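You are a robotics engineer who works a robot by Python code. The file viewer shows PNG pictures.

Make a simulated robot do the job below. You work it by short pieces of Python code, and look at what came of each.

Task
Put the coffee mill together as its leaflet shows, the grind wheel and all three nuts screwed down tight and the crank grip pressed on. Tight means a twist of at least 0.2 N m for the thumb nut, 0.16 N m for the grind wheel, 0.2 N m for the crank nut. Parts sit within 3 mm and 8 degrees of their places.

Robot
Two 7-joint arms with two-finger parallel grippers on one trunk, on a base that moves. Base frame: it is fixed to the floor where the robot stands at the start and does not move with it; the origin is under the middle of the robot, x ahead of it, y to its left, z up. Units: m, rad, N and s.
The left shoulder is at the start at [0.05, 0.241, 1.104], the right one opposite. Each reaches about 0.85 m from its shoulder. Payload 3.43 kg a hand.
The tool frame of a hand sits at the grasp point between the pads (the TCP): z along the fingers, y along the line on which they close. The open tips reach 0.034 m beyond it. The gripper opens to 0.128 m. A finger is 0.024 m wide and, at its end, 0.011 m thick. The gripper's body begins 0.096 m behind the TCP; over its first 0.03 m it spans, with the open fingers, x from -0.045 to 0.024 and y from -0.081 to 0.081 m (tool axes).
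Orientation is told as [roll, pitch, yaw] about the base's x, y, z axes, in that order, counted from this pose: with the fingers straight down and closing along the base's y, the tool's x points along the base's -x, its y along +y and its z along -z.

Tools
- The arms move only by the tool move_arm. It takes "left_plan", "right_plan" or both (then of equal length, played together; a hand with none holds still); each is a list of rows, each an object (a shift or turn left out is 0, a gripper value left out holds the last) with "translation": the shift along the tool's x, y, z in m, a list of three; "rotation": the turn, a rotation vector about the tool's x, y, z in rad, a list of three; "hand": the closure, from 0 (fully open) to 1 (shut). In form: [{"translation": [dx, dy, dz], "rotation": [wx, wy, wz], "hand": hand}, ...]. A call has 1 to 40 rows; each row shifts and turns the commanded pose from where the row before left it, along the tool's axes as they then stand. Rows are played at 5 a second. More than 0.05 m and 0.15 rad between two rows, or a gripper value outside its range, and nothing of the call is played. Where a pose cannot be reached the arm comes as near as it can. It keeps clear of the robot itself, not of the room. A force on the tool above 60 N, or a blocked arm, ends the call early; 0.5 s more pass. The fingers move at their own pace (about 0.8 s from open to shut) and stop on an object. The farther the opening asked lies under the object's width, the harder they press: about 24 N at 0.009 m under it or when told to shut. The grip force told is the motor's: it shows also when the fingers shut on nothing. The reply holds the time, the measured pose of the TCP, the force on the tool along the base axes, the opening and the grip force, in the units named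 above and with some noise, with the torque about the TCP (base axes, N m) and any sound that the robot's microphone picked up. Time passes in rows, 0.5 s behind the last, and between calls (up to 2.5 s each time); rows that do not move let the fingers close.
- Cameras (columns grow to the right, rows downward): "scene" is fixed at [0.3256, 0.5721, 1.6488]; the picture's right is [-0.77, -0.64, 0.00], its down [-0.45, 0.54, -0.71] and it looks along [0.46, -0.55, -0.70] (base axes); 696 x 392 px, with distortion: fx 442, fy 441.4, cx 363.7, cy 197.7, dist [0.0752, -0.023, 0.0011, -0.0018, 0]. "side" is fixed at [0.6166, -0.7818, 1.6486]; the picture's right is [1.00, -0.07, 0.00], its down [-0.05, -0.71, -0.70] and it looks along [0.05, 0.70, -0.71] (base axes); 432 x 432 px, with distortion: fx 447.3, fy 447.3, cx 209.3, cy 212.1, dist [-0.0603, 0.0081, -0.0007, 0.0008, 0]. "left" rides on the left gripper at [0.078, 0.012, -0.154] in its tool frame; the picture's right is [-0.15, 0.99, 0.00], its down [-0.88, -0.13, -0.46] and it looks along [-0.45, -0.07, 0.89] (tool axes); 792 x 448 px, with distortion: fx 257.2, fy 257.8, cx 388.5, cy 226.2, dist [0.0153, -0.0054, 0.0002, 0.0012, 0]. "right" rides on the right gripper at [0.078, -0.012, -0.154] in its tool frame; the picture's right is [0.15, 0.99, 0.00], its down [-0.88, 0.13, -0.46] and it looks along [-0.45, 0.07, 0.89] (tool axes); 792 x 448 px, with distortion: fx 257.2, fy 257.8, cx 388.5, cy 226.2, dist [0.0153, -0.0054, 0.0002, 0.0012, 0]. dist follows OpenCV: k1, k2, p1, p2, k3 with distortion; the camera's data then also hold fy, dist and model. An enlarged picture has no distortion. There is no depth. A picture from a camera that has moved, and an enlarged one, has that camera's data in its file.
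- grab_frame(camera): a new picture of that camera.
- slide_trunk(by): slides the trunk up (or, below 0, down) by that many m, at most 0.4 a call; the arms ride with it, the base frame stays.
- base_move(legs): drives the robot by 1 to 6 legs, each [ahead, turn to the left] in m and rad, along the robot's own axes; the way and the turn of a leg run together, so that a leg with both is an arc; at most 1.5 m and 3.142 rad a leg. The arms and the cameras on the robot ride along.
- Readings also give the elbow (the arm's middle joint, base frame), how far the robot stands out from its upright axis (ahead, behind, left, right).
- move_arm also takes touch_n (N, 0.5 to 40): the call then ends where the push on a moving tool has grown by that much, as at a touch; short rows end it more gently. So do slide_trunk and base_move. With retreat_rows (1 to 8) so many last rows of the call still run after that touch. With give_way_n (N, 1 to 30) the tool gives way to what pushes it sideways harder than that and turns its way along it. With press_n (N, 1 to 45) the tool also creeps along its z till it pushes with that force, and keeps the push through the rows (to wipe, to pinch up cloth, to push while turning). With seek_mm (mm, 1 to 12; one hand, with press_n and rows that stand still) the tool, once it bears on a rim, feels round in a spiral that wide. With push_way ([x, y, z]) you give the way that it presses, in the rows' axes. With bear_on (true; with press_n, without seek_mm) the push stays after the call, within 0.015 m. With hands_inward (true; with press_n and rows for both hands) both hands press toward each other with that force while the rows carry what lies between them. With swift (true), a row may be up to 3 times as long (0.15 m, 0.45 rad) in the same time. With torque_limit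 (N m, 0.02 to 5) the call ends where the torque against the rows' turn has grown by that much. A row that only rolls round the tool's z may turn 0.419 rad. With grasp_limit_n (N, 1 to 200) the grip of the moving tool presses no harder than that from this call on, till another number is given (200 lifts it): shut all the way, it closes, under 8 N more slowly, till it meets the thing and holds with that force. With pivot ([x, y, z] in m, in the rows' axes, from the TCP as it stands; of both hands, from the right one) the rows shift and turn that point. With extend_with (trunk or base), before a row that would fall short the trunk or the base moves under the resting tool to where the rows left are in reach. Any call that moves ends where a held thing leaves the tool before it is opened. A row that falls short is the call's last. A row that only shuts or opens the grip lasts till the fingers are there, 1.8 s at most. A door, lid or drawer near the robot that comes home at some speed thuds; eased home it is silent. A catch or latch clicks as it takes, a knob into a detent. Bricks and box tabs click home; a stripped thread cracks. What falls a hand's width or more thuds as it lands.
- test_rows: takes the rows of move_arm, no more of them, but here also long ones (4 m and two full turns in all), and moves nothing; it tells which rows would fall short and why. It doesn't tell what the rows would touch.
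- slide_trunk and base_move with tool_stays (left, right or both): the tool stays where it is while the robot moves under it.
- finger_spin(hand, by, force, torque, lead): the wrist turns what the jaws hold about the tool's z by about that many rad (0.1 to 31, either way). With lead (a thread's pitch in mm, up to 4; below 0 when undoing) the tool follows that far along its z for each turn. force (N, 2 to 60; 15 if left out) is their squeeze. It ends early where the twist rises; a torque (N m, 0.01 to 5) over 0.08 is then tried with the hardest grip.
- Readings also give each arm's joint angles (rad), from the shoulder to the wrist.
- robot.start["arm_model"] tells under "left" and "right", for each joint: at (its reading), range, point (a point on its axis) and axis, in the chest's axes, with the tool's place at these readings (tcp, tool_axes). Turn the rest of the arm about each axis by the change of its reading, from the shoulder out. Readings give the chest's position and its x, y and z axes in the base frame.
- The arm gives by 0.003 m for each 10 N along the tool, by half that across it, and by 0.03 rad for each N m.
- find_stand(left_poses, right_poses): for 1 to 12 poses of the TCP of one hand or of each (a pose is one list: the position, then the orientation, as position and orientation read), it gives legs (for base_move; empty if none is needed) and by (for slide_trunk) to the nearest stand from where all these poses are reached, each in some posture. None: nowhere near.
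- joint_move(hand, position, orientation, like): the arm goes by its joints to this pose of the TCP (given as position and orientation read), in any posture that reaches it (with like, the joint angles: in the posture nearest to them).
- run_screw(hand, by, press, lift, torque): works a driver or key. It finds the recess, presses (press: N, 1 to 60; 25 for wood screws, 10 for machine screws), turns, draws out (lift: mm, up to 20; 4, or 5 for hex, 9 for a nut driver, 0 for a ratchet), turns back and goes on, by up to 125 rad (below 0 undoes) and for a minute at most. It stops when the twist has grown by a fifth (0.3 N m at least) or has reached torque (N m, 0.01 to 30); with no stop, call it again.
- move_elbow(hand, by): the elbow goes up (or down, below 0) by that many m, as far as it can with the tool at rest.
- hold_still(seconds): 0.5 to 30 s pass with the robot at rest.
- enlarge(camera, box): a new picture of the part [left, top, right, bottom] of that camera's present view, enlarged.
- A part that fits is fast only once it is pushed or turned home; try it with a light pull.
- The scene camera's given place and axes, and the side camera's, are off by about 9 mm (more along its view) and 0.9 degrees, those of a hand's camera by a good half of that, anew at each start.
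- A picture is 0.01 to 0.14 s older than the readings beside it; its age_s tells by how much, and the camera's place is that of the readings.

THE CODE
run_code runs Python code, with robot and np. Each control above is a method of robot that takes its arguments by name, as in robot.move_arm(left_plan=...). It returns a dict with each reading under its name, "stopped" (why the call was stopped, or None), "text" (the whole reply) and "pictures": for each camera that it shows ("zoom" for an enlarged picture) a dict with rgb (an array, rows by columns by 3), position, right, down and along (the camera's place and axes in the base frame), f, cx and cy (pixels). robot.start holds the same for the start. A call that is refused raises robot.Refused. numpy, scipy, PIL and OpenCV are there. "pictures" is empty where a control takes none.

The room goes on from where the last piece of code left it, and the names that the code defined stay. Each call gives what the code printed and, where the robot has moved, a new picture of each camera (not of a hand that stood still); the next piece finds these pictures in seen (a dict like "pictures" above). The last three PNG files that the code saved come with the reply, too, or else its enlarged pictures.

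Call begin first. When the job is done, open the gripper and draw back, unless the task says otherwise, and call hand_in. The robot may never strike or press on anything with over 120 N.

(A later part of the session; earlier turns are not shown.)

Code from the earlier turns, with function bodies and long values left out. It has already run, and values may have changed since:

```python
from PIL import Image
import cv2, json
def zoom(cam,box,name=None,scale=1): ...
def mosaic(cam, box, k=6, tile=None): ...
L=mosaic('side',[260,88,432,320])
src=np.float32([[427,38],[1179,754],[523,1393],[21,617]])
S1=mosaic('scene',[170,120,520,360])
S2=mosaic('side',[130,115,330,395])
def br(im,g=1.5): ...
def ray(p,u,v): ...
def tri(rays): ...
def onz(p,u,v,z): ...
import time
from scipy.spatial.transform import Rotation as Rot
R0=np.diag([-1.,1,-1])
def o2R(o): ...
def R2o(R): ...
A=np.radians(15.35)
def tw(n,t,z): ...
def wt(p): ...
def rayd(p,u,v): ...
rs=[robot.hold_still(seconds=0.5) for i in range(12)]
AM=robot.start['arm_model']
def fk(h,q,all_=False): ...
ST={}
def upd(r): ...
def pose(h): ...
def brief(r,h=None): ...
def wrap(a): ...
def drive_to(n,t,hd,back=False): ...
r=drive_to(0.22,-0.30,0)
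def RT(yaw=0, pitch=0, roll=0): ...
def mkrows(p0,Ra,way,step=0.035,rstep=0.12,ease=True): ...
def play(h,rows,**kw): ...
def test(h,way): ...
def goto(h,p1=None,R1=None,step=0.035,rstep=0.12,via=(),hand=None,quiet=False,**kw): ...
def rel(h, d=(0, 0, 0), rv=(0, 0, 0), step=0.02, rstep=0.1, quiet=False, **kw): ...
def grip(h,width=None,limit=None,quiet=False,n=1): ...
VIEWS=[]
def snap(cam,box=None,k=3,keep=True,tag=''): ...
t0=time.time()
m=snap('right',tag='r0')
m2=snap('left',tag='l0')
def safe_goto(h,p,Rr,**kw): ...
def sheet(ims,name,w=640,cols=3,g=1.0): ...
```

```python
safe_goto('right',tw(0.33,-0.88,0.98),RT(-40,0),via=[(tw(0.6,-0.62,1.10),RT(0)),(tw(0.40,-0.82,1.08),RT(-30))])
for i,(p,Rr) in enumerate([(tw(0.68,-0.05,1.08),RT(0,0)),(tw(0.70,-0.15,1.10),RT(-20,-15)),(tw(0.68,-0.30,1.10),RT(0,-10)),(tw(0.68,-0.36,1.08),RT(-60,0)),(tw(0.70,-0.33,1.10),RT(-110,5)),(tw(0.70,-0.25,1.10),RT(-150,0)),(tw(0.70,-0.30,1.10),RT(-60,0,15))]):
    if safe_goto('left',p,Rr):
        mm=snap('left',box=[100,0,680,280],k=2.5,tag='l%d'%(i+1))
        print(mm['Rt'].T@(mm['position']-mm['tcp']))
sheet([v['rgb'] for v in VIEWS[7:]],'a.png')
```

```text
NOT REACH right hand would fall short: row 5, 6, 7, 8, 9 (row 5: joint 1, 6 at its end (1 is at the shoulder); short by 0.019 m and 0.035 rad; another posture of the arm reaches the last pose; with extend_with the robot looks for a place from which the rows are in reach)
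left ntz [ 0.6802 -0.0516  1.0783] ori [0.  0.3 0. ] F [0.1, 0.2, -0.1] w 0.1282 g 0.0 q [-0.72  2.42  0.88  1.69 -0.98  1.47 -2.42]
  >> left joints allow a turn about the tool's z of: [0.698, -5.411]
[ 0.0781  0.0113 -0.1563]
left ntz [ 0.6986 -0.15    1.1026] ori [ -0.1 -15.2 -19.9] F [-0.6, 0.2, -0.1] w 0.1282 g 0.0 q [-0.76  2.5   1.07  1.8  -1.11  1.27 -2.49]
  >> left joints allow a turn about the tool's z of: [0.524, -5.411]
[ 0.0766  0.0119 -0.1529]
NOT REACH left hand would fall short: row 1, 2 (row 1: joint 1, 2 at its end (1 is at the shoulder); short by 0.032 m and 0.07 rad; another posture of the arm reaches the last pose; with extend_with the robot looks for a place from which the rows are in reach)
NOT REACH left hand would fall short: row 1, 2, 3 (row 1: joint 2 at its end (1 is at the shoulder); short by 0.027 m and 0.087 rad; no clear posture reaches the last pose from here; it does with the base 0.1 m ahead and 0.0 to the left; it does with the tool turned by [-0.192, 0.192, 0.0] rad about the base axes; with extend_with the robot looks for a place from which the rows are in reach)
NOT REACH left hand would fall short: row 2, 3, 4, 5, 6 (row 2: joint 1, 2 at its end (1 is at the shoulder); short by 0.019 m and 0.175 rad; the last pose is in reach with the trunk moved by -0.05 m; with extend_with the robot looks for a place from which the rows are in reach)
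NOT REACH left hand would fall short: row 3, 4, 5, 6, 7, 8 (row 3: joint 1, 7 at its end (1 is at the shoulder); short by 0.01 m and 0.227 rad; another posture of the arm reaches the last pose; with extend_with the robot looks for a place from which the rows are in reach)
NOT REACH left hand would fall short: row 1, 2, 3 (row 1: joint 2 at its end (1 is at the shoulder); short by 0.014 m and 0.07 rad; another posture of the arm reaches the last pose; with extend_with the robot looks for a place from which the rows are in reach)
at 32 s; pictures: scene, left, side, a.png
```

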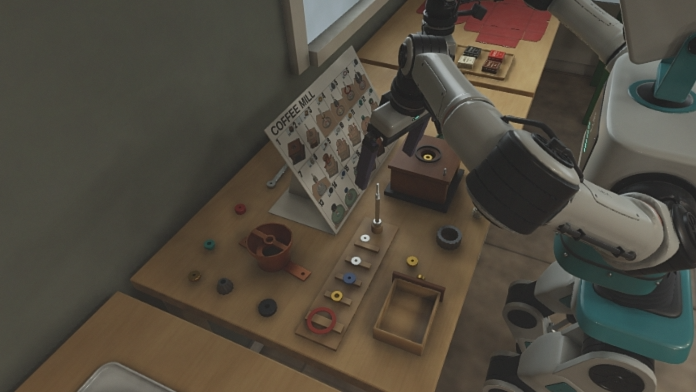

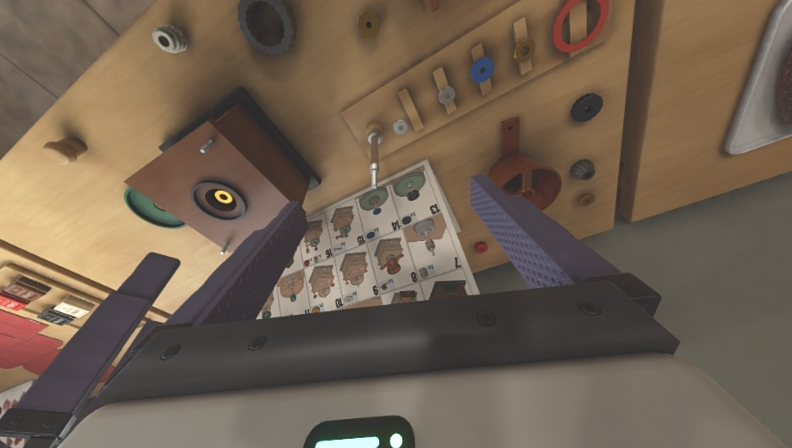

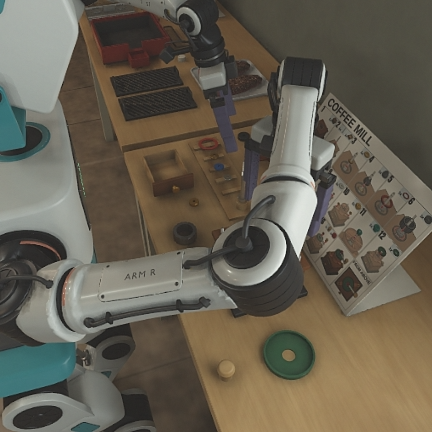

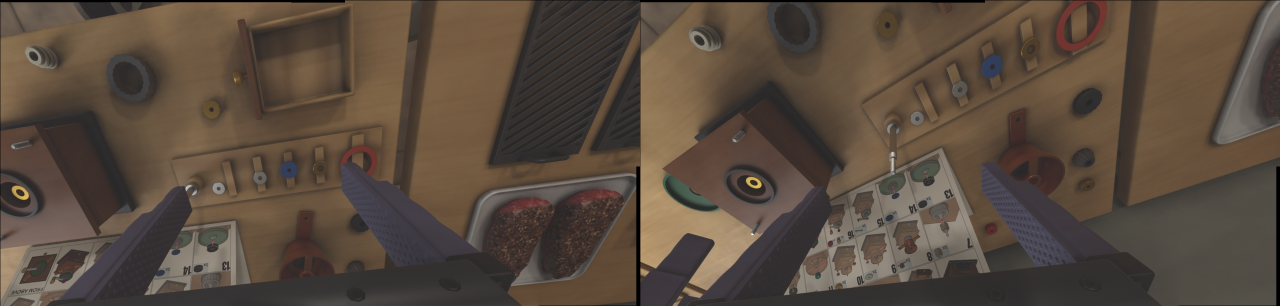

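```python
from scipy.optimize import least_squares
def chest():
    return np.array(ST['chest position']),np.array(ST['chest axes']).T
def chest_at(n,t,hd,z): return tw(n,t,z),Rot.from_euler('z',A+np.radians(hd)).as_matrix()
def skew(a): return np.array([[0,-a[2],a[1]],[a[2],0,-a[0]],[-a[1],a[0],0]])
AMn={h:{'ax':np.array(AM[h]['axis'])/np.linalg.norm(AM[h]['axis'],axis=1)[:,None],'pt':np.array(AM[h]['point']),'at':np.array(AM[h]['at']),'rg':np.array(AM[h]['range']),'tcp':np.array(AM[h]['tcp']),'R':np.array(AM[h]['tool_axes']).T} for h in AM}
for h in AMn: AMn[h]['K']=[skew(a) for a in AMn[h]['ax']]
def fk(h,q,all_=False):
    m=AMn[h]; Rr=np.eye(3); p=np.zeros(3); pts=[];axs=[]
    for i in range(7):
        c=m['pt'][i];K=m['K'][i];th=q[i]-m['at'][i]
        pts.append(Rr@c+p);axs.append(Rr@m['ax'][i])
        Ri=np.eye(3)+np.sin(th)*K+(1-np.cos(th))*K@K
        p=p+Rr@(c-Ri@c);Rr=Rr@Ri
    tcp=Rr@m['tcp']+p; Rt=Rr@m['R']
    return (tcp,Rt,np.array(pts),np.array(axs)) if all_ else (tcp,Rt)
def ik1(h,pc,Rc,q0,it=60,center=0.0):
    q=np.array(q0,float);rg=AMn[h]['rg']
    for k in range(it):
        p,Rt,pts,axs=fk(h,q,True)
        e=np.r_[pc-p,0.3*Rot.from_matrix(Rc@Rt.T).as_rotvec()]
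        if np.linalg.norm(e)<2e-4 and (center==0 or k>25): break
        J=np.vstack([np.cross(axs,p-pts).T,0.3*axs.T])
        Jp=J.T@np.linalg.inv(J@J.T+1e-4*np.eye(6))
        dq=Jp@e
        if center and k<25:
            g=1/(q-rg[:,0]+.05)**2-1/(rg[:,1]-q+.05)**2
            dn=(np.eye(7)-Jp@J)@g*center; dq+=dn*min(1,0.15/max(np.abs(dn).max(),1e-9))
        dq*=min(1,0.4/max(np.abs(dq).max(),1e-9))
        q=np.clip(q+dq,rg[:,0],rg[:,1])
    return q,np.linalg.norm(e)
NOM={'right':np.array([2.0,0.46,-1.5,1.4,-1.29,1.7,-1.0]),'left':np.array([2.0,0.46,1.5,1.4,1.29,1.7,1.0])}
def ik(h,p,Rr,ch=None,seeds=None,nrand=0):
    cp,cR=ch or chest(); pc=cR.T@(p-cp);Rc=cR.T@Rr;rg=AMn[h]['rg'];out=[]
    sd=list(seeds) if seeds is not None else [np.r_[NOM[h][:6],a] for a in (-2,0,2)]
    rng=np.random.default_rng(0); sd+=[rng.uniform(rg[:,0],rg[:,1]) for i in range(nrand)]
    for s in sd:
        q,e=ik1(h,pc,Rc,s,center=0.03)
        if e<1e-3:
            _,_,pts,_=fk(h,q,True)
            mg=np.minimum(q-rg[:,0],rg[:,1]-q).min()
            if not any(np.abs(q-o[1]).max()<0.3 for o in out): out.append((mg,q,wt(cR@pts[3]+cp),wt(cR@pts[5]+cp)))
    return sorted(out,key=lambda o:-o[0])
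def pik(h,p,Rr,**kw):
    o=ik(h,p,Rr,**kw)
    if not o: print('  none')
    for mg,q,e,w in o[:6]: print('  m%.2f'%mg,np.round(q,2),'elbow',np.round(e,2),'wrist',np.round(w,2))
class Abort(Exception): pass
def safe_goto(h,p,Rr,**kw):
    t=test(h,list(kw.get('via',()))+[(p,Rr)])['text']
    if 'every row is in reach' not in t: raise Abort(t)
    r=goto(h,p,Rr,**kw)
    if r['stopped'] and 'touch_n' not in kw: raise Abort(r['stopped'])
    return r
print('left mill'); pik('left',tw(0.68,-0.39,1.1),RT(-60),nrand=25)
print('left drawer'); pik('left',tw(0.585,0.0,0.9),RT(-60),nrand=25)
print('right park'); pik('right',tw(0.33,-0.88,0.98),RT(-40),nrand=25)
print('right park2'); pik('right',tw(0.45,-0.8,0.95),RT(0,-50),nrand=25)
```

```text
left mill
  m0.26 [ 2.02 -0.14 -1.65  1.02  2.02 -1.68  0.12] elbow [ 0.55 -0.12  1.29] wrist [ 0.68 -0.39  1.34]
  m0.04 [ 2.45 -0.36 -2.46  1.02 -0.2   1.38  2.88] elbow [ 0.47 -0.18  1.37] wrist [ 0.68 -0.39  1.34]
  m0.03 [ 1.85 -0.15 -1.37  1.02 -1.41  1.85 -2.97] elbow [ 0.56 -0.13  1.25] wrist [ 0.68 -0.39  1.34]
left drawer
  m0.34 [ 1.23  1.24 -1.28  2.18  1.46 -1.6  -0.12] elbow [0.39 0.23 1.13] wrist [0.58 0.   1.14]
  m0.34 [-0.73  2.16  0.46  2.18  1.75 -1.04 -0.14] elbow [0.41 0.19 1.28] wrist [0.58 0.   1.14]
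  m0.07 [-0.62  2.35  0.26  2.18 -1.26  0.84  2.94] elbow [0.42 0.16 1.33] wrist [0.58 0.   1.14]
  m0.05 [ 0.63  1.05 -0.56  2.18 -1.85  1.91  2.96] elbow [0.39 0.2  1.04] wrist [0.59 0.   1.14]
  m0.01 [-1.15  1.94  0.99  2.18  1.59 -1.34 -0.11] elbow [0.4  0.22 1.21] wrist [0.58 0.   1.14]
right park
  m0.45 [ 2.03  0.33  1.5   2.06 -1.92 -1.29 -1.67] elbow [ 0.52 -0.66  1.29] wrist [ 0.33 -0.88  1.22]
  m0.45 [1.99 0.33 1.49 2.06 1.25 1.33 1.46] elbow [ 0.53 -0.66  1.28] wrist [ 0.33 -0.88  1.22]
  m0.21 [1.51 0.4  1.38 2.06 1.52 1.79 1.37] elbow [ 0.55 -0.68  1.15] wrist [ 0.33 -0.88  1.22]
  m0.16 [ 1.44  2.4  -1.36  2.06 -1.43  1.63 -2.78] elbow [ 0.05 -0.76  1.19] wrist [ 0.33 -0.88  1.22]
  m0.16 [ 1.4   2.41 -1.35  2.06  1.73 -1.6   0.36] elbow [ 0.05 -0.76  1.2 ] wrist [ 0.33 -0.88  1.22]
  m0.00 [ 1.95  2.35 -1.48  2.06 -1.64  2.01 -2.76] elbow [ 0.08 -0.78  1.09] wrist [ 0.33 -0.88  1.22]
right park2
  m0.14 [-0.65  0.24  1.41  2.37 -1.71  1.51  2.62] elbow [ 0.09 -0.63  0.92] wrist [ 0.27 -0.8   1.1 ]
  m0.14 [2.43 0.6  1.74 2.37 1.69 1.46 0.16] elbow [ 0.43 -0.73  1.35] wrist [ 0.27 -0.8   1.1 ]
  m0.14 [-0.67  0.25  1.41  2.37  1.44 -1.49 -0.52] elbow [ 0.09 -0.63  0.93] wrist [ 0.27 -0.8   1.1 ]
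  m0.08 [ 2.05  0.53  1.8   2.37 -1.32 -1.8  -2.92] elbow [ 0.5  -0.72  1.28] wrist [ 0.27 -0.8   1.1 ]
  m0.07 [ 0.16  2.49 -1.6   2.37  1.41  0.74  0.18] elbow [ 0.23 -0.74  1.39] wrist [ 0.27 -0.8   1.1 ]
  m0.05 [ 0.58  2.52 -1.7   2.37 -2.02 -0.41 -2.77] elbow [ 0.13 -0.74  1.36] wrist [ 0.27 -0.8   1.1 ]
at 32 s; pictures: none, as the robot has not moved
```

```python
NOM['left']=np.array([1.8,0.5,-1.5,1.5,1.8,-1.7,0.]); 
def jmove(h,p,Rr,like=None):
    kw={} if like is None else {'like':[float(x) for x in like]}
    r=upd(robot.joint_move(hand=h,position=[float(x) for x in p],orientation=[float(x) for x in R2o(Rr)],**kw)); brief(r,h)
    if r['stopped']: raise Abort(r['stopped'])
    return r
safe_goto('right',tw(0.6,-0.62,1.15),RT(0))
safe_goto('left',tw(0.6,0.05,1.18),RT(0))
pik('left',tw(0.6,0.05,1.18),RT(-60))
pik('right',tw(0.25,-0.93,1.0),RT(-90),nrand=25)
pik('right',tw(0.40,-0.85,1.0),RT(20,-70),nrand=25)
pik('right',tw(0.20,-0.85,0.7),RT(-60,0),nrand=25)
```

```text
right ntz [ 0.5985 -0.6193  1.1505] ori [ 0.1 -0.2  0.5] F [-0.3, 0.1, -0.5] w 0.1274 g 0.0 q [ 2.22  1.08 -1.63  1.82 -1.13  1.97 -2.33]
  >> right joints allow a turn about the tool's z of: [5.585, -0.698]
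left ntz [0.5994 0.0511 1.1838] ori [ 0.2 -0.2 -0.2] F [0.6, 0.0, 0.3] w 0.1282 g 0.1 q [-0.44  2.1   0.96  1.72 -1.    1.89 -2.53]
  >> left joints allow a turn about the tool's z of: [0.524, -5.934]
!! off by [-0.0006  0.0011  0.0038]
  m0.12 [ 2.69  1.04 -2.19  1.72  2.14 -1.88 -0.43] elbow [0.36 0.2  1.31] wrist [0.6  0.05 1.42]
  m0.63 [ 2.08  0.61  1.34  1.87 -1.95 -1.38 -0.93] elbow [ 0.48 -0.74  1.29] wrist [ 0.25 -0.93  1.24]
  m0.50 [1.92 0.64 1.34 1.87 1.3  1.51 2.17] elbow [ 0.49 -0.75  1.25] wrist [ 0.25 -0.93  1.24]
  m0.08 [ 1.67  2.49 -1.33  1.87 -1.56  1.88 -2.21] elbow [ 0.03 -0.74  1.15] wrist [ 0.25 -0.93  1.24]
  m0.05 [ 1.52  2.52 -1.34  1.87  1.67 -1.75  0.92] elbow [ 0.03 -0.74  1.18] wrist [ 0.25 -0.93  1.24]
  m0.00 [ 2.97  0.49  1.48  1.87 -2.85 -0.83 -0.29] elbow [ 0.31 -0.7   1.42] wrist [ 0.25 -0.93  1.24]
  m0.00 [1.3  0.76 1.36 1.87 1.66 2.01 2.12] elbow [ 0.47 -0.77  1.11] wrist [ 0.25 -0.93  1.24]
  m0.40 [-0.75  0.39  1.56  1.84 -1.07  1.6   2.05] elbow [ 0.08 -0.68  0.96] wrist [ 0.19 -0.93  1.08]
  m0.37 [-0.71  0.39  1.57  1.84  2.04 -1.64 -1.08] elbow [ 0.08 -0.68  0.95] wrist [ 0.19 -0.93  1.08]
  m0.25 [ 0.36  2.31 -1.89  1.84  0.86  1.38  0.42] elbow [ 0.19 -0.78  1.34] wrist [ 0.19 -0.93  1.08]
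  m0.23 [ 0.43  2.33 -1.9   1.84 -2.33 -1.34 -2.68] elbow [ 0.18 -0.78  1.34] wrist [ 0.19 -0.93  1.08]
  m0.20 [2.76 0.94 1.45 1.84 1.22 1.81 0.17] elbow [ 0.33 -0.8   1.32] wrist [ 0.19 -0.93  1.08]
  m0.02 [ 2.95  0.92  1.39  1.84 -2.   -1.7  -2.92] elbow [ 0.3  -0.8   1.33] wrist [ 0.19 -0.93  1.08]
  m0.62 [-0.11  1.84 -1.7   1.89 -1.4  -0.24 -2.31] elbow [ 0.27 -0.85  1.23] wrist [ 0.2  -0.85  0.94]
  m0.56 [ 2.27  1.26  2.01  1.89 -1.36 -0.46 -2.19] elbow [ 0.33 -0.84  1.21] wrist [ 0.2  -0.85  0.94]
  m0.56 [2.27 1.26 2.01 1.89 1.78 0.46 0.95] elbow [ 0.33 -0.84  1.21] wrist [ 0.2  -0.85  0.94]
  m0.39 [-0.77  0.08  1.21  1.89  0.73 -1.62  0.01] elbow [ 0.06 -0.58  0.94] wrist [ 0.2  -0.85  0.94]
  m0.34 [ 0.46  1.91 -2.11  1.89 -1.18 -0.06 -2.66] elbow [ 0.22 -0.84  1.24] wrist [ 0.2  -0.85  0.94]
  m0.32 [ 0.68  1.96 -2.25  1.89 -2.01  0.05 -1.9 ] elbow [ 0.19 -0.83  1.24] wrist [ 0.2  -0.85  0.94]
at 37 s; pictures: scene, right, left, side
```

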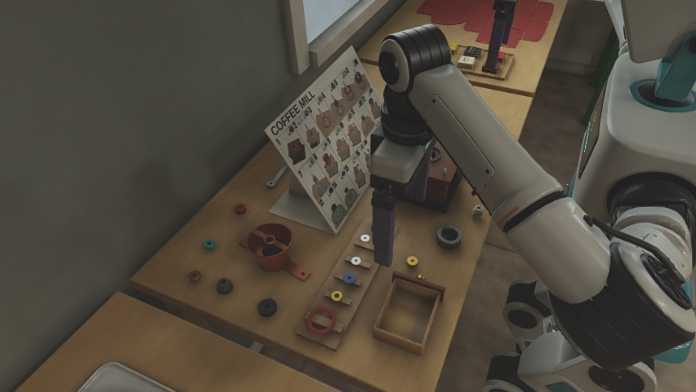

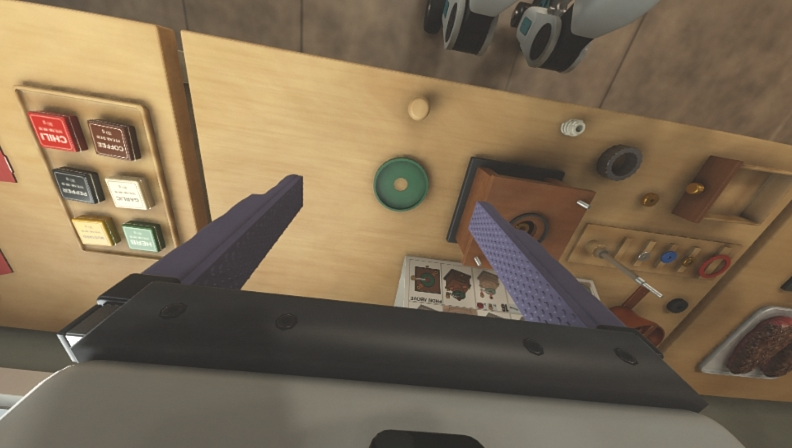

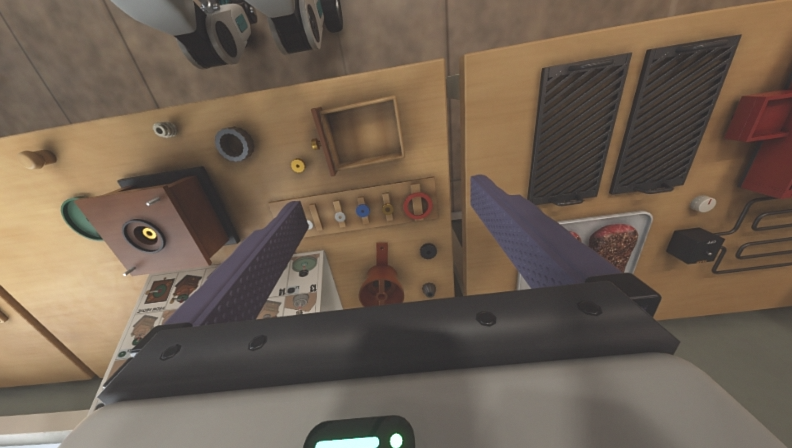

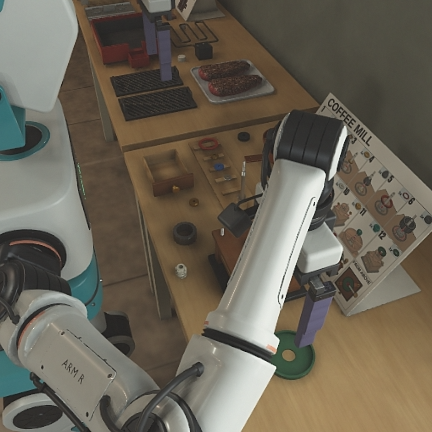

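```python
cp,cR=chest()
for q in ([0,0,0,0.1,0,0,0],[-0.6,0.5,0,2.0,0,0,0],[-0.6,0.6,0.4,2.0,0,0,0],[-0.6,0.6,-0.4,2.0,0,0,0],[-0.3,0.7,0,2.0,-1.2,0.8,0]):
    p,Rt,pts,_=fk('right',q,True); print(q,'tcp',wt(cR@p+cp),'elbow',wt(cR@pts[3]+cp),'wrist',wt(cR@pts[5]+cp),'z',wt(cR@Rt[:,2]),'x',wt(cR@Rt[:,0]))
```

```text
[0, 0, 0, 0.1, 0, 0, 0] tcp [ 0.322  -0.5421  0.3183] elbow [ 0.2885 -0.5418  0.8537] wrist [ 0.2985 -0.5419  0.5531] z [ 0.0997 -0.0008 -0.995 ] x [-0.995   0.0081 -0.0997]
[-0.6, 0.5, 0, 2.0, 0, 0, 0] tcp [ 0.6416 -0.5952  0.7963] elbow [ 0.1302 -0.6892  0.9279] wrist [ 0.4154 -0.6404  0.8463] z [ 0.9583  0.1915 -0.2121] x [-0.1108 -0.4351 -0.8935]
[-0.6, 0.6, 0.4, 2.0, 0, 0, 0] tcp [ 0.6737 -0.7702  0.9174] elbow [ 0.1402 -0.7221  0.9458] wrist [ 0.4383 -0.7547  0.9232] z [ 0.9976 -0.0656 -0.0245] x [-0.0612 -0.6468 -0.7602]
[-0.6, 0.6, -0.4, 2.0, 0, 0, 0] tcp [ 0.5484 -0.4376  0.7302] elbow [ 0.1354 -0.7092  0.9385] wrist [ 0.3651 -0.5605  0.8139] z [ 0.7767  0.5208 -0.3545] x [-0.1622 -0.3785 -0.9113]
[-0.3, 0.7, 0, 2.0, -1.2, 0.8, 0] tcp [ 0.6273 -0.4749  0.8832] elbow [ 0.2159 -0.741   0.9313] wrist [ 0.5091 -0.6747  0.9262] z [ 0.5006  0.8463 -0.1822] x [ 0.859  -0.4594  0.2262]
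at 37 s; pictures: none, as the robot has not moved
```

```python
o=ik('right',tw(0.30,-0.93,1.05),RT(-70),seeds=[[1.7,2.3,-1.33,1.87,-1.56,1.88,-2.21]]); print(o)
jmove('right',tw(0.30,-0.93,1.05),RT(-70),like=o[0][1])
o=ik('left',tw(0.66,-0.05,1.16),RT(-30)); print(o)
jmove('left',tw(0.66,-0.05,1.16),RT(-30),like=o[0][1])
```

```text
[(np.float64(0.15397888671315263), array([ 1.297 ,  2.4117, -1.1573,  1.8092, -1.3163,  1.7395, -2.4666]), array([ 0.0581, -0.7602,  1.2307]), array([ 0.3  , -0.93 ,  1.286]))]
right ntz [ 0.2995 -0.9305  1.0503] ori [  0.1  -0.2 -70. ] F [0.4, 0.4, 0.0] w 0.1274 g 0.1 q [ 1.29  2.42 -1.15  1.81 -1.31  1.73 -2.47]
[(np.float64(0.2524521155071948), array([ 2.3974,  0.7734, -1.9801,  1.6067,  2.1446, -1.7547,  0.2502]), array([0.4386, 0.1427, 1.3305]), array([ 0.66 , -0.05 ,  1.396]))]
left ntz [ 0.6601 -0.0498  1.1595] ori [  0.1   0.1 -30. ] F [0.6, -0.3, 0.6] w 0.1282 g 0.0 q [ 2.36  0.78 -1.92  1.61  2.12 -1.78  0.27]
at 47 s; pictures: scene, right, left, side
```

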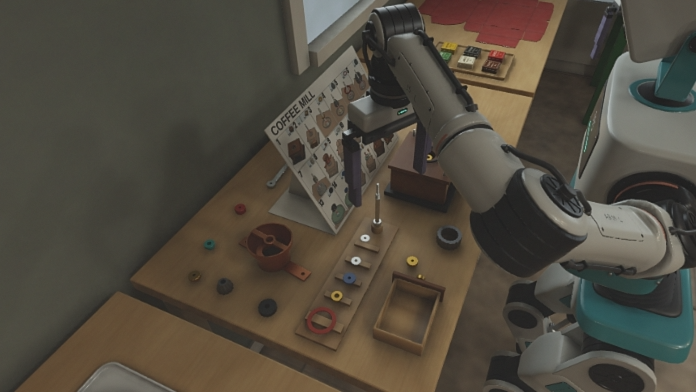

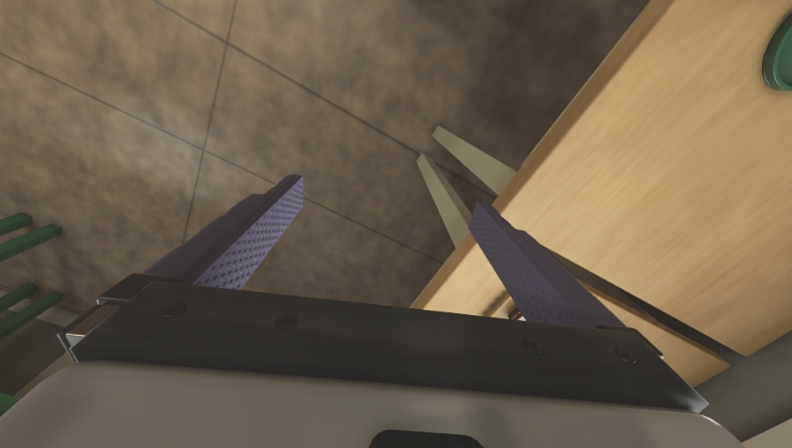

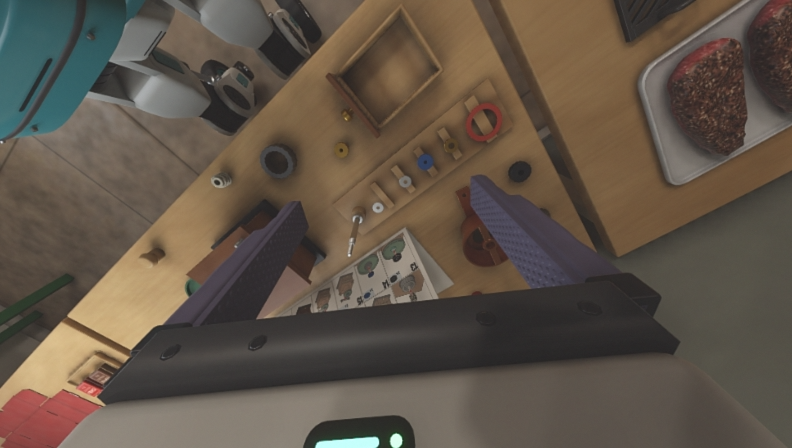

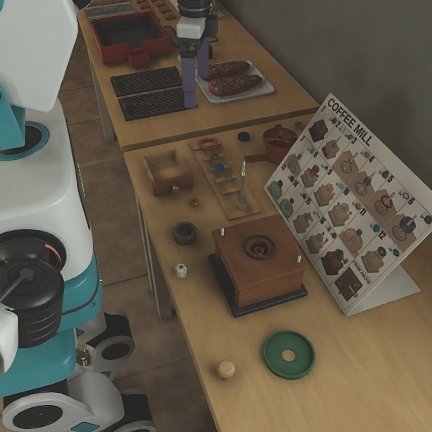

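```python
for i,(p,Rr) in enumerate([(tw(0.68,-0.30,1.10),RT(0,-10)),(tw(0.70,-0.38,1.08),RT(30,0)),(tw(0.68,-0.36,1.08),RT(-50,0)),(tw(0.70,-0.35,1.10),RT(-110,0)),(tw(0.68,-0.30,1.10),RT(-170,0)),(tw(0.70,-0.10,1.10),RT(-170,0)),(tw(0.72,-0.15,1.10),RT(-90,0)),(tw(0.74,-0.15,1.10),RT(60,0)),(tw(0.70,-0.25,1.10),RT(10,-25,10))]):
    try: safe_goto('left',p,Rr)
    except Abort as e: print(i,e); continue
    mm=snap('left',box=[100,0,680,280],k=2.5,tag='l%d'%(i+3))
    print(mm['Rt'].T@(mm['position']-mm['tcp']))
sheet([v['rgb'] for v in VIEWS[9:]],'a.png')
```

```text
left ntz [ 0.6795 -0.3014  1.1009] ori [  0.1 -10.    0.2] F [-0.1, -0.3, -0.3] w 0.1282 g 0.1 q [ 2.29  0.16 -1.94  1.52  2.13 -1.37  1.21]
  >> left joints allow a turn about the tool's z of: [4.363, -2.094]
[ 0.0777  0.0123 -0.1543]
left ntz [ 0.7    -0.3776  1.0819] ori [-0.1  0.  29.7] F [-0.6, 0.3, -0.3] w 0.1282 g 0.1 q [ 2.14 -0.16 -1.98  1.    2.31 -1.51  1.54]
  >> left joints allow a turn about the tool's z of: [4.538, -1.571]
!! off by [0.     0.0024 0.0019]
[ 0.0784  0.0113 -0.1534]
left ntz [ 0.6801 -0.3616  1.0787] ori [ -0.3  -0.2 -50.1] F [0.5, -0.4, -0.7] w 0.1282 g 0.1 q [ 2.08 -0.03 -1.8   1.18  2.13 -1.55  0.28]
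  >> left joints allow a turn about the tool's z of: [3.316, -2.967]
[ 0.0776  0.0115 -0.155 ]
left ntz [ 0.7008 -0.3506  1.0987] ori [  -0.2    0.3 -109.8] F [0.2, -0.1, 0.2] w 0.1282 g 0.0 q [ 2.01 -0.04 -1.67  1.06  2.01 -1.69 -0.8 ]
  >> left joints allow a turn about the tool's z of: [2.269, -4.014]
[ 0.0778  0.0107 -0.1541]
left ntz [ 0.6798 -0.2994  1.1002] ori [   0.1    0.3 -169.9] F [0.5, 0.4, 0.1] w 0.1282 g 0.1 q [ 1.96  0.17 -1.55  1.34  1.92 -1.74 -1.75]
  >> left joints allow a turn about the tool's z of: [1.222, -5.236]
[ 0.0777  0.0109 -0.1555]
left ntz [ 0.698 -0.099  1.1  ] ori [   0.1    0.2 -169.8] F [-0.8, 0.7, -0.2] w 0.1282 g 0.0 q [ 1.96  0.69 -1.57  1.56  1.87 -1.81 -2.04]
  >> left joints allow a turn about the tool's z of: [0.873, -5.411]
[ 0.0776  0.0116 -0.1533]
left ntz [ 0.721  -0.1503  1.1008] ori [ -0.1  -0.1 -90.1] F [0.8, 0.0, 0.6] w 0.1282 g 0.0 q [ 2.02  0.51 -1.7   1.41  1.95 -1.73 -0.66]
  >> left joints allow a turn about the tool's z of: [2.269, -4.014]
[ 0.0777  0.012  -0.1542]
left ntz [ 0.7394 -0.1503  1.1009] ori [ 0.2  0.2 59.9] F [0.1, -0.5, 1.0] w 0.1282 g 0.0 q [ 2.21  0.41 -2.04  1.31  2.17 -1.56  1.81]
  >> left joints allow a turn about the tool's z of: [4.887, -1.396]
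[ 0.0761  0.0107 -0.1533]
left ntz [ 0.7002 -0.25    1.0994] ori [ 10.4 -25.    9.8] F [-0.4, 0.2, -0.8] w 0.1282 g 0.0 q [ 2.31  0.15 -1.96  1.64  1.85 -1.48  1.54]
  >> left joints allow a turn about the tool's z of: [4.538, -1.745]
[ 0.0758  0.0092 -0.1541]
at 74 s; pictures: scene, left, side, a.png
```

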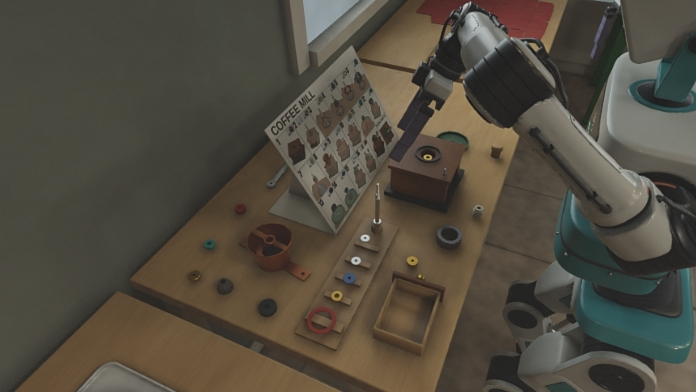

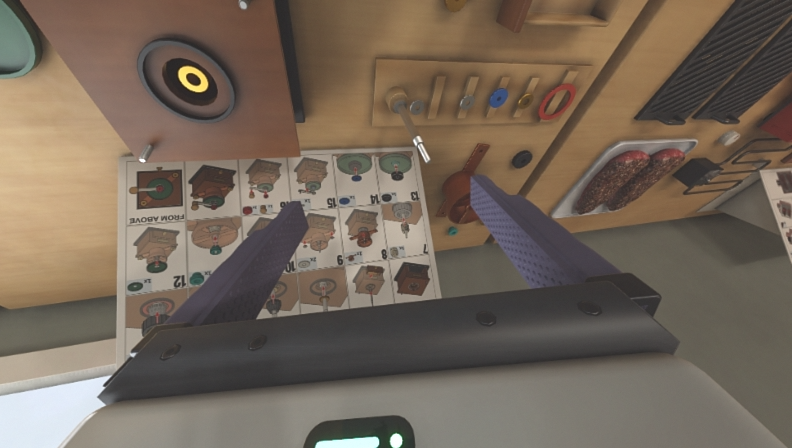

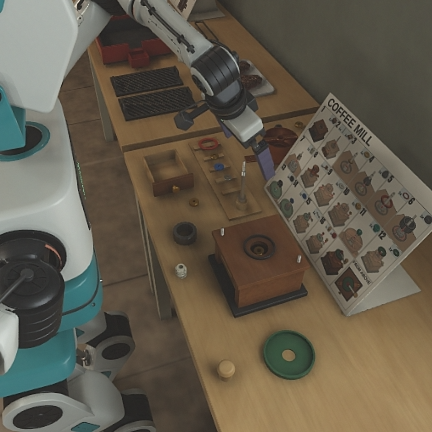

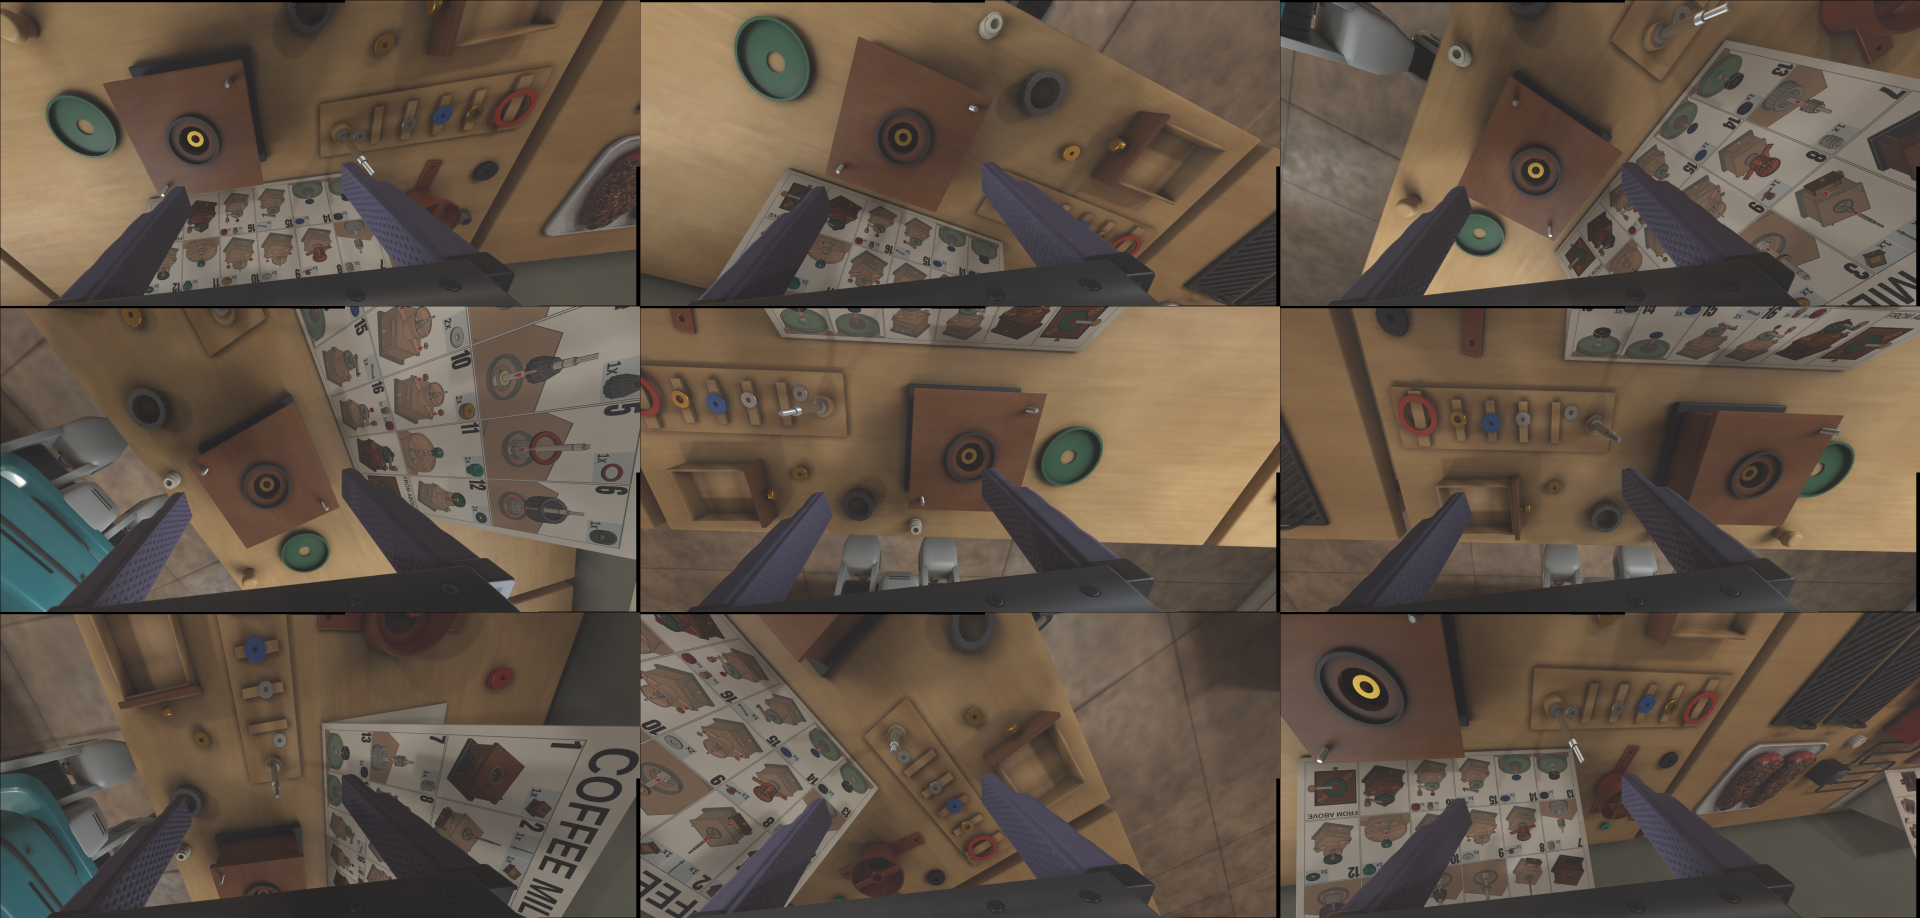

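```python
def Rcam(p):
    M=np.array([p['right'],p['down'],p['along']]).T; U,_,Vt=np.linalg.svd(M); return U@Vt
def proj(p,X):
    X=np.atleast_2d(X); c=(X-p['position'])@Rcam(p); return np.c_[p['cx']+p['f']*c[:,0]/c[:,2],p['cy']+p['f']*c[:,1]/c[:,2]]
LW,LH=1680,1188
lc=np.array([tw(.964,-.131,1.1057),tw(.964,-.549,1.1057),tw(.8141,-.549,.849),tw(.8141,-.131,.849)])
dst=np.float32([[0,0],[LW,0],[LW,LH],[0,LH]])
def gray(im): 
    g=im.astype(np.float32).mean(2); return g
def normim(g,s=25):
    m=cv2.GaussianBlur(g,(0,0),s); return np.clip(128+110*(g-m)/(m+10),0,255).astype(np.uint8)
HL=cv2.getPerspectiveTransform(src,dst)
TPL=normim(gray(cv2.warpPerspective(L['rgb'],HL,(LW,LH),flags=cv2.INTER_CUBIC)))
TPLb=cv2.GaussianBlur(TPL,(0,0),1.2)
mk=np.zeros_like(TPL);mk[30:-30,30:-30]=255;mk[:330,1400:]=0
tp=cv2.goodFeaturesToTrack(TPLb,260,0.03,45,mask=mk,blockSize=15)[:,0].round().astype(int)
sift=cv2.SIFT_create(); k0,d0=sift.detectAndCompute(TPLb,None)
def leafmatch(v):
    H0=cv2.getPerspectiveTransform(proj(v,lc).astype(np.float32),dst)
    if ((lc-v['position'])@v['along']).min()<0.02:
        # use inner points when a corner is behind the camera
        uv=np.float32([[.2,.6],[.8,.6],[.8,1],[.2,1]]);X=lc[0]+uv[:,:1]*(lc[1]-lc[0])+uv[:,1:]*(lc[3]-lc[0])
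        H0=cv2.getPerspectiveTransform(proj(v,X).astype(np.float32),(uv*[LW,LH]).astype(np.float32))
    g=gray(v['rgb'])
    im=normim(cv2.warpPerspective(g,H0,(LW,LH),flags=cv2.INTER_CUBIC))
    k1,d1=sift.detectAndCompute(cv2.GaussianBlur(im,(0,0),1.0),None)
    if d1 is None: return {}
    ms=[a for a,b in cv2.BFMatcher().knnMatch(d1,d0,k=2) if a.distance<0.85*b.distance and np.linalg.norm(np.subtract(k1[a.queryIdx].pt,k0[a.trainIdx].pt))<120]
    if len(ms)<10: return {}
    H1,inl=cv2.findHomography(np.float32([k1[a.queryIdx].pt for a in ms]),np.float32([k0[a.trainIdx].pt for a in ms]),cv2.RANSAC,3)
    if H1 is None or inl.sum()<10: return {}
    Hh=H1@H0
    for it in range(2):
        im=cv2.GaussianBlur(normim(cv2.warpPerspective(g,Hh,(LW,LH),flags=cv2.INTER_CUBIC)),(0,0),1.0)
        obs={};r=22;s=7
        for j,(x,y) in enumerate(tp):
            if x-r-s<0 or y-r-s<0 or x+r+s+1>LW or y+r+s+1>LH: continue
            c=cv2.matchTemplate(im[y-r-s:y+r+s+1,x-r-s:x+r+s+1],TPLb[y-r:y+r+1,x-r:x+r+1],cv2.TM_CCOEFF_NORMED)
            iy,ix=np.unravel_index(c.argmax(),c.shape)
            if c.max()<0.85 or not(0<iy<2*s and 0<ix<2*s): continue
            gx=(c[iy,ix+1]-c[iy,ix-1])/2;gy=(c[iy+1,ix]-c[iy-1,ix])/2
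            hxx=c[iy,ix+1]+c[iy,ix-1]-2*c[iy,ix];hyy=c[iy+1,ix]+c[iy-1,ix]-2*c[iy,ix];hxy=(c[iy+1,ix+1]+c[iy-1,ix-1]-c[iy+1,ix-1]-c[iy-1,ix+1])/4
            d=-np.linalg.solve([[hxx,hxy],[hxy,hyy]],[gx,gy])
            if np.abs(d).max()>1: continue
            obs[j]=cv2.perspectiveTransform(np.array([[[x+ix-s+d[0],y+iy-s+d[1]]]]),np.linalg.inv(Hh))[0,0]
        if len(obs)<8: return {}
        Hh,inl=cv2.findHomography(np.array(list(obs.values())),tp[list(obs)].astype(float),cv2.RANSAC,2.0)
        obs={j:o for (j,o),i in zip(obs.items(),inl[:,0]) if i}
    return obs
S1['cam']='scene';S2['cam']='side';L['cam']='side';S1['tag']='S1';S2['tag']='S2';L['tag']='L'
S3=mosaic('scene',[255,40,410,235]);S3['cam']='scene';S3['tag']='S3'
ALLV=[L,S1,S2,S3]+VIEWS
for v in ALLV:
    v['leaf']=leafmatch(v); print(v['tag'],len(v['leaf']),end='; ')
```

```text
L 260; S1 170; S2 225; S3 260; r0 134; l0 55; r1 137; r2 180; r3 162; r4 219; r5 85; l1 56; l2 127; l3 132; l4 87; l5 133; l6 131; l7 35; l8 63; l9 112; l10 123; l11 178;
at 74 s; pictures: 281_zoom.png, 282_zoom.png, 283_zoom.png
```

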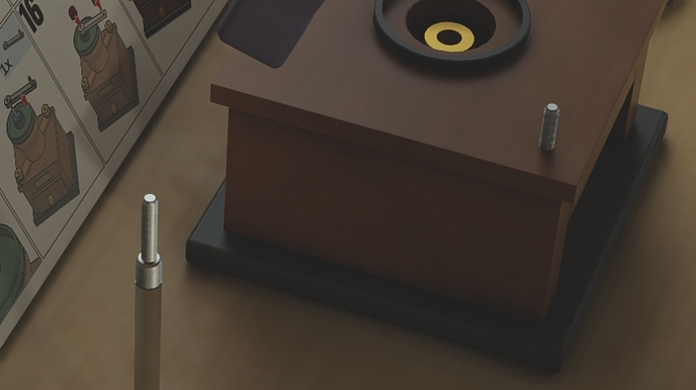

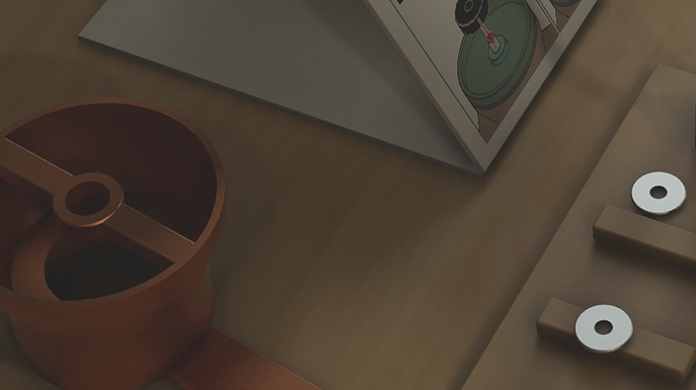

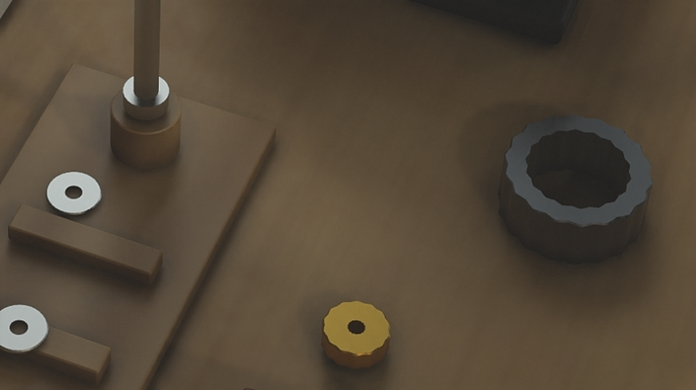

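```python
CAMS=['scene','side','left','right']
CAL={c:np.zeros(6) for c in CAMS}
def corr(v,x6,extra=None):
    Rc=Rcam(v); p=v['position']+Rc@x6[3:]; Rn=Rc@Rot.from_rotvec(x6[:3]).as_matrix()
    if extra is not None:
        p=p+extra[3:]; Rn=Rot.from_rotvec(extra[:3]).as_matrix()@Rn
    return p,Rn
def pj(v,p,Rn,X):
    c=(np.atleast_2d(X)-p)@Rn; return np.c_[v['cx']+v['f']*c[:,0]/c[:,2],v['cy']+v['f']*c[:,1]/c[:,2]]
uvn=np.c_[tp[:,0]/LW,tp[:,1]/LH,np.ones(len(tp))]
HV=[v for v in ALLV if v['cam'] in('left','right')]
def leafX(x): return (uvn@x[:9].reshape(3,3))/(1+uvn[:,:2]@x[9:11])[:,None]
x0=np.r_[lc[1]-lc[0],lc[3]-lc[0],lc[0],0,0,np.zeros(24),np.zeros(6*len(HV))]
def res(x,sp=0.0005,sr=0.001):
    X=leafX(x);out=[]
    cal={c:x[11+6*i:17+6*i] for i,c in enumerate(CAMS)};ex=x[35:].reshape(-1,6);k=0
    for v in ALLV:
        e=None
        if v['cam'] in('left','right'): e=ex[k];k+=1
        js=list(v['leaf']); o=np.array([v['leaf'][j] for j in js])
        out.append(((pj(v,*corr(v,cal[v['cam']],e),X[js])-o)/0.5).ravel())
    out.append((ex[:,:3]/sr).ravel());out.append((ex[:,3:]/sp).ravel())
    out.append((x[11:35].reshape(4,6)/[.015,.015,.015,.008,.008,.008]).ravel())
    return np.concatenate(out)
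s=least_squares(res,x0,x_scale=0.001,loss='soft_l1',f_scale=2)
x=s.x; print('rms px',np.sqrt(np.mean(s.fun**2))*0.5)
for i,c in enumerate(CAMS): CAL[c]=x[11+6*i:17+6*i].copy(); print(c,np.degrees(CAL[c][:3]),CAL[c][3:]*1000)
ex=x[35:].reshape(-1,6)
for v,e in zip(HV,ex):
    nom=np.array([0.078,0.012 if v['cam']=='left' else -0.012,-0.154])
    print(v['tag'],np.round(e*1000,2),'| tcp-cam',np.round(1000*(v['tcp']+v['Rt']@nom-v['position']),2))
Xc=(np.array([[0,0,1],[1,0,1],[1,1,1],[0,1,1.]])@x[:9].reshape(3,3))/(1+np.array([[0,0],[1,0],[1,1],[0,1.]])@x[9:11])[:,None]
print(np.array([wt(p) for p in Xc]),np.linalg.norm(Xc-np.roll(Xc,1,0),axis=1))
```

```text
rms px 0.15322072847020263
scene [ 0.2374 -0.2027  0.5993] [-1.7002  9.4948 -5.1702]
side [ 0.0901 -0.2649  0.026 ] [ 4.0021  1.5896 -6.0565]
left [-0.647   0.1673  0.0171] [ 1.8393 -0.2629  3.3068]
right [ 0.1647  0.6588 -0.0094] [-2.7194  2.8753  8.1856]
r0 [-1.19  0.6   0.18  0.13 -0.7  -0.27] | tcp-cam [ 0.86 -0.67  0.42]
l0 [-0.55  1.42 -0.72 -0.49 -0.22 -0.25] | tcp-cam [-1.07 -0.38 -1.  ]
r1 [-0.56 -0.11  1.74  0.53  0.18 -0.55] | tcp-cam [ 0.44 -0.24 -0.23]
r2 [ 1.8   0.7  -1.77  0.99  0.68 -0.11] | tcp-cam [1.05 0.37 0.41]
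r3 [-2.35 -1.69  4.7  -0.74  0.33  0.97] | tcp-cam [ 0.73 -0.04  0.79]
r4 [-0.45 -0.77 -0.73 -0.41  0.87  0.82] | tcp-cam [-0.44  0.86  1.62]
r5 [-0.09 -0.11 -3.24  0.38  0.1  -0.58] | tcp-cam [1.59 0.2  0.19]
l1 [ 1.24  1.29  0.38 -0.03  0.2  -0.7 ] | tcp-cam [-0.15  0.72 -2.31]
l2 [ 0.04  0.01  0.08 -0.17  0.15  0.08] | tcp-cam [-1.65  0.21  0.67]
l3 [-0.21 -0.12 -0.31  0.27 -0.29  0.09] | tcp-cam [-0.17 -0.37 -0.31]
l4 [ 0.63 -0.7  -1.94  1.   -0.55  0.02] | tcp-cam [-0.22  0.8   0.59]
l5 [-0.29 -0.45  5.49 -0.1  -0.19 -0.33] | tcp-cam [-0.04  0.57 -0.98]
l6 [-0.12 -0.04 -0.71 -0.58 -0.68  0.61] | tcp-cam [ 1.33  0.13 -0.06]
l7 [ 1.29  0.26  8.12  0.12  0.37 -0.78] | tcp-cam [ 0.74 -0.85 -1.5 ]
l8 [-0.38  0.13  0.11  0.23 -0.21  0.87] | tcp-cam [ 0.53 -0.24  0.72]
l9 [ 0.21  0.65 -4.01  0.43 -0.55 -0.37] | tcp-cam [-0.07  0.28 -0.18]
l10 [ 0.61  0.85 -1.04 -0.44 -0.22  0.6 ] | tcp-cam [-1.72 -1.53  0.67]
l11 [-0.54 -1.17  1.05 -1.1   0.97  0.24] | tcp-cam [-3.17  1.56 -0.57]
[[ 0.9666 -0.1272  1.1051]
 [ 0.9674 -0.5485  1.1062]
 [ 0.8169 -0.5479  0.8456]
 [ 0.8165 -0.1276  0.8453]] [0.3001 0.4212 0.301  0.4203]
at 74 s; pictures: none, as the robot has not moved
```

```python
LX=leafX(x)
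def leafpose(v):
    v['leaf']=leafmatch(v); js=list(v['leaf']); o=np.array([v['leaf'][j] for j in js])
    s=least_squares(lambda e:(pj(v,*corr(v,CAL[v['cam']],e),LX[js])-o).ravel(),np.zeros(6),x_scale=0.001,loss='soft_l1')
    return s.x,len(js)
for Rr in (RT(-50,0),RT(-10,0),RT(-50,0)):
    safe_goto('left',tw(0.70,-0.30,1.10),Rr)
    for k in range(2):
        v=snap('left',box=[250,0,680,280],k=2,keep=False); e,n=leafpose(v)
        print(n,np.round(e*1000,2),'cam',v['position'],v['right'],'tcp',v['tcp'],ST['left_orientation'],v['age_s'])
        if k==0: upd(robot.hold_still(seconds=1.5))
```

```text
left ntz [ 0.7005 -0.2996  1.1001] ori [ -0.3  -0.2 -50.1] F [-0.1, 0.5, -0.5] w 0.1282 g 0.0 q [ 2.06  0.13 -1.73  1.24  2.06 -1.64  0.22]
  >> left joints allow a turn about the tool's z of: [3.316, -3.142]
141 [-0.14  1.14  1.68 -1.17 -0.39 -0.15] cam [ 0.6989 -0.0493  1.2538] [ 0.6838  0.7297 -0.0024] tcp [ 0.7548 -0.1035  1.1001] [-0.006, -0.003, -0.607] 0.087
141 [ 0.25 -0.93 -0.44  0.29 -0.88 -0.26] cam [ 0.6971 -0.0489  1.2539] [ 0.6821  0.7313 -0.0022] tcp [ 0.7547 -0.1034  1.1001] [-0.004, -0.004, -0.604] 0.086
left ntz [ 0.6997 -0.2995  1.1004] ori [  0.2  -0.1 -10. ] F [-0.3, -0.6, 0.4] w 0.1282 g 0.0 q [ 2.11  0.11 -1.81  1.24  2.13 -1.6   0.9 ]
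  >> left joints allow a turn about the tool's z of: [4.014, -2.443]
105 [ 1.68 -1.24 -9.54 -0.18  0.65 -0.88] cam [ 0.6766 -0.1013  1.2544] [0.0523 0.9986 0.0019] tcp [ 0.754  -0.1036  1.1004] [0.003, -0.002, 0.093] 0.1
103 [ 2.01 -1.34  0.5  -0.24 -0.34 -0.74] cam [ 0.6767 -0.1011  1.2543] [0.0544 0.9985 0.0018] tcp [ 0.754  -0.1036  1.1004] [0.003, -0.001, 0.093] 0.099
left ntz [ 0.7002 -0.2991  1.1008] ori [  0.1  -0.2 -49.9] F [0.2, -0.2, 0.0] w 0.1282 g 0.0 q [ 2.05  0.13 -1.73  1.24  2.05 -1.64  0.23]
  >> left joints allow a turn about the tool's z of: [3.316, -3.142]
138 [-0.39  0.38  9.19 -0.79 -0.52 -0.26] cam [ 0.6979 -0.0511  1.2542] [0.6816 0.7317 0.0017] tcp [ 0.7544 -0.1031  1.1008] [0.001, -0.004, -0.603] 0.096
140 [-0.39  0.56  0.42 -0.26  0.05 -0.33] cam [ 0.6978 -0.0513  1.2541] [0.6801 0.7331 0.0014] tcp [ 0.7544 -0.1031  1.1006] [0.0, 0.001, -0.6] 0.095
at 85 s; pictures: scene, left, side, 320_zoom.png, 321_zoom.png, 322_zoom.png
```

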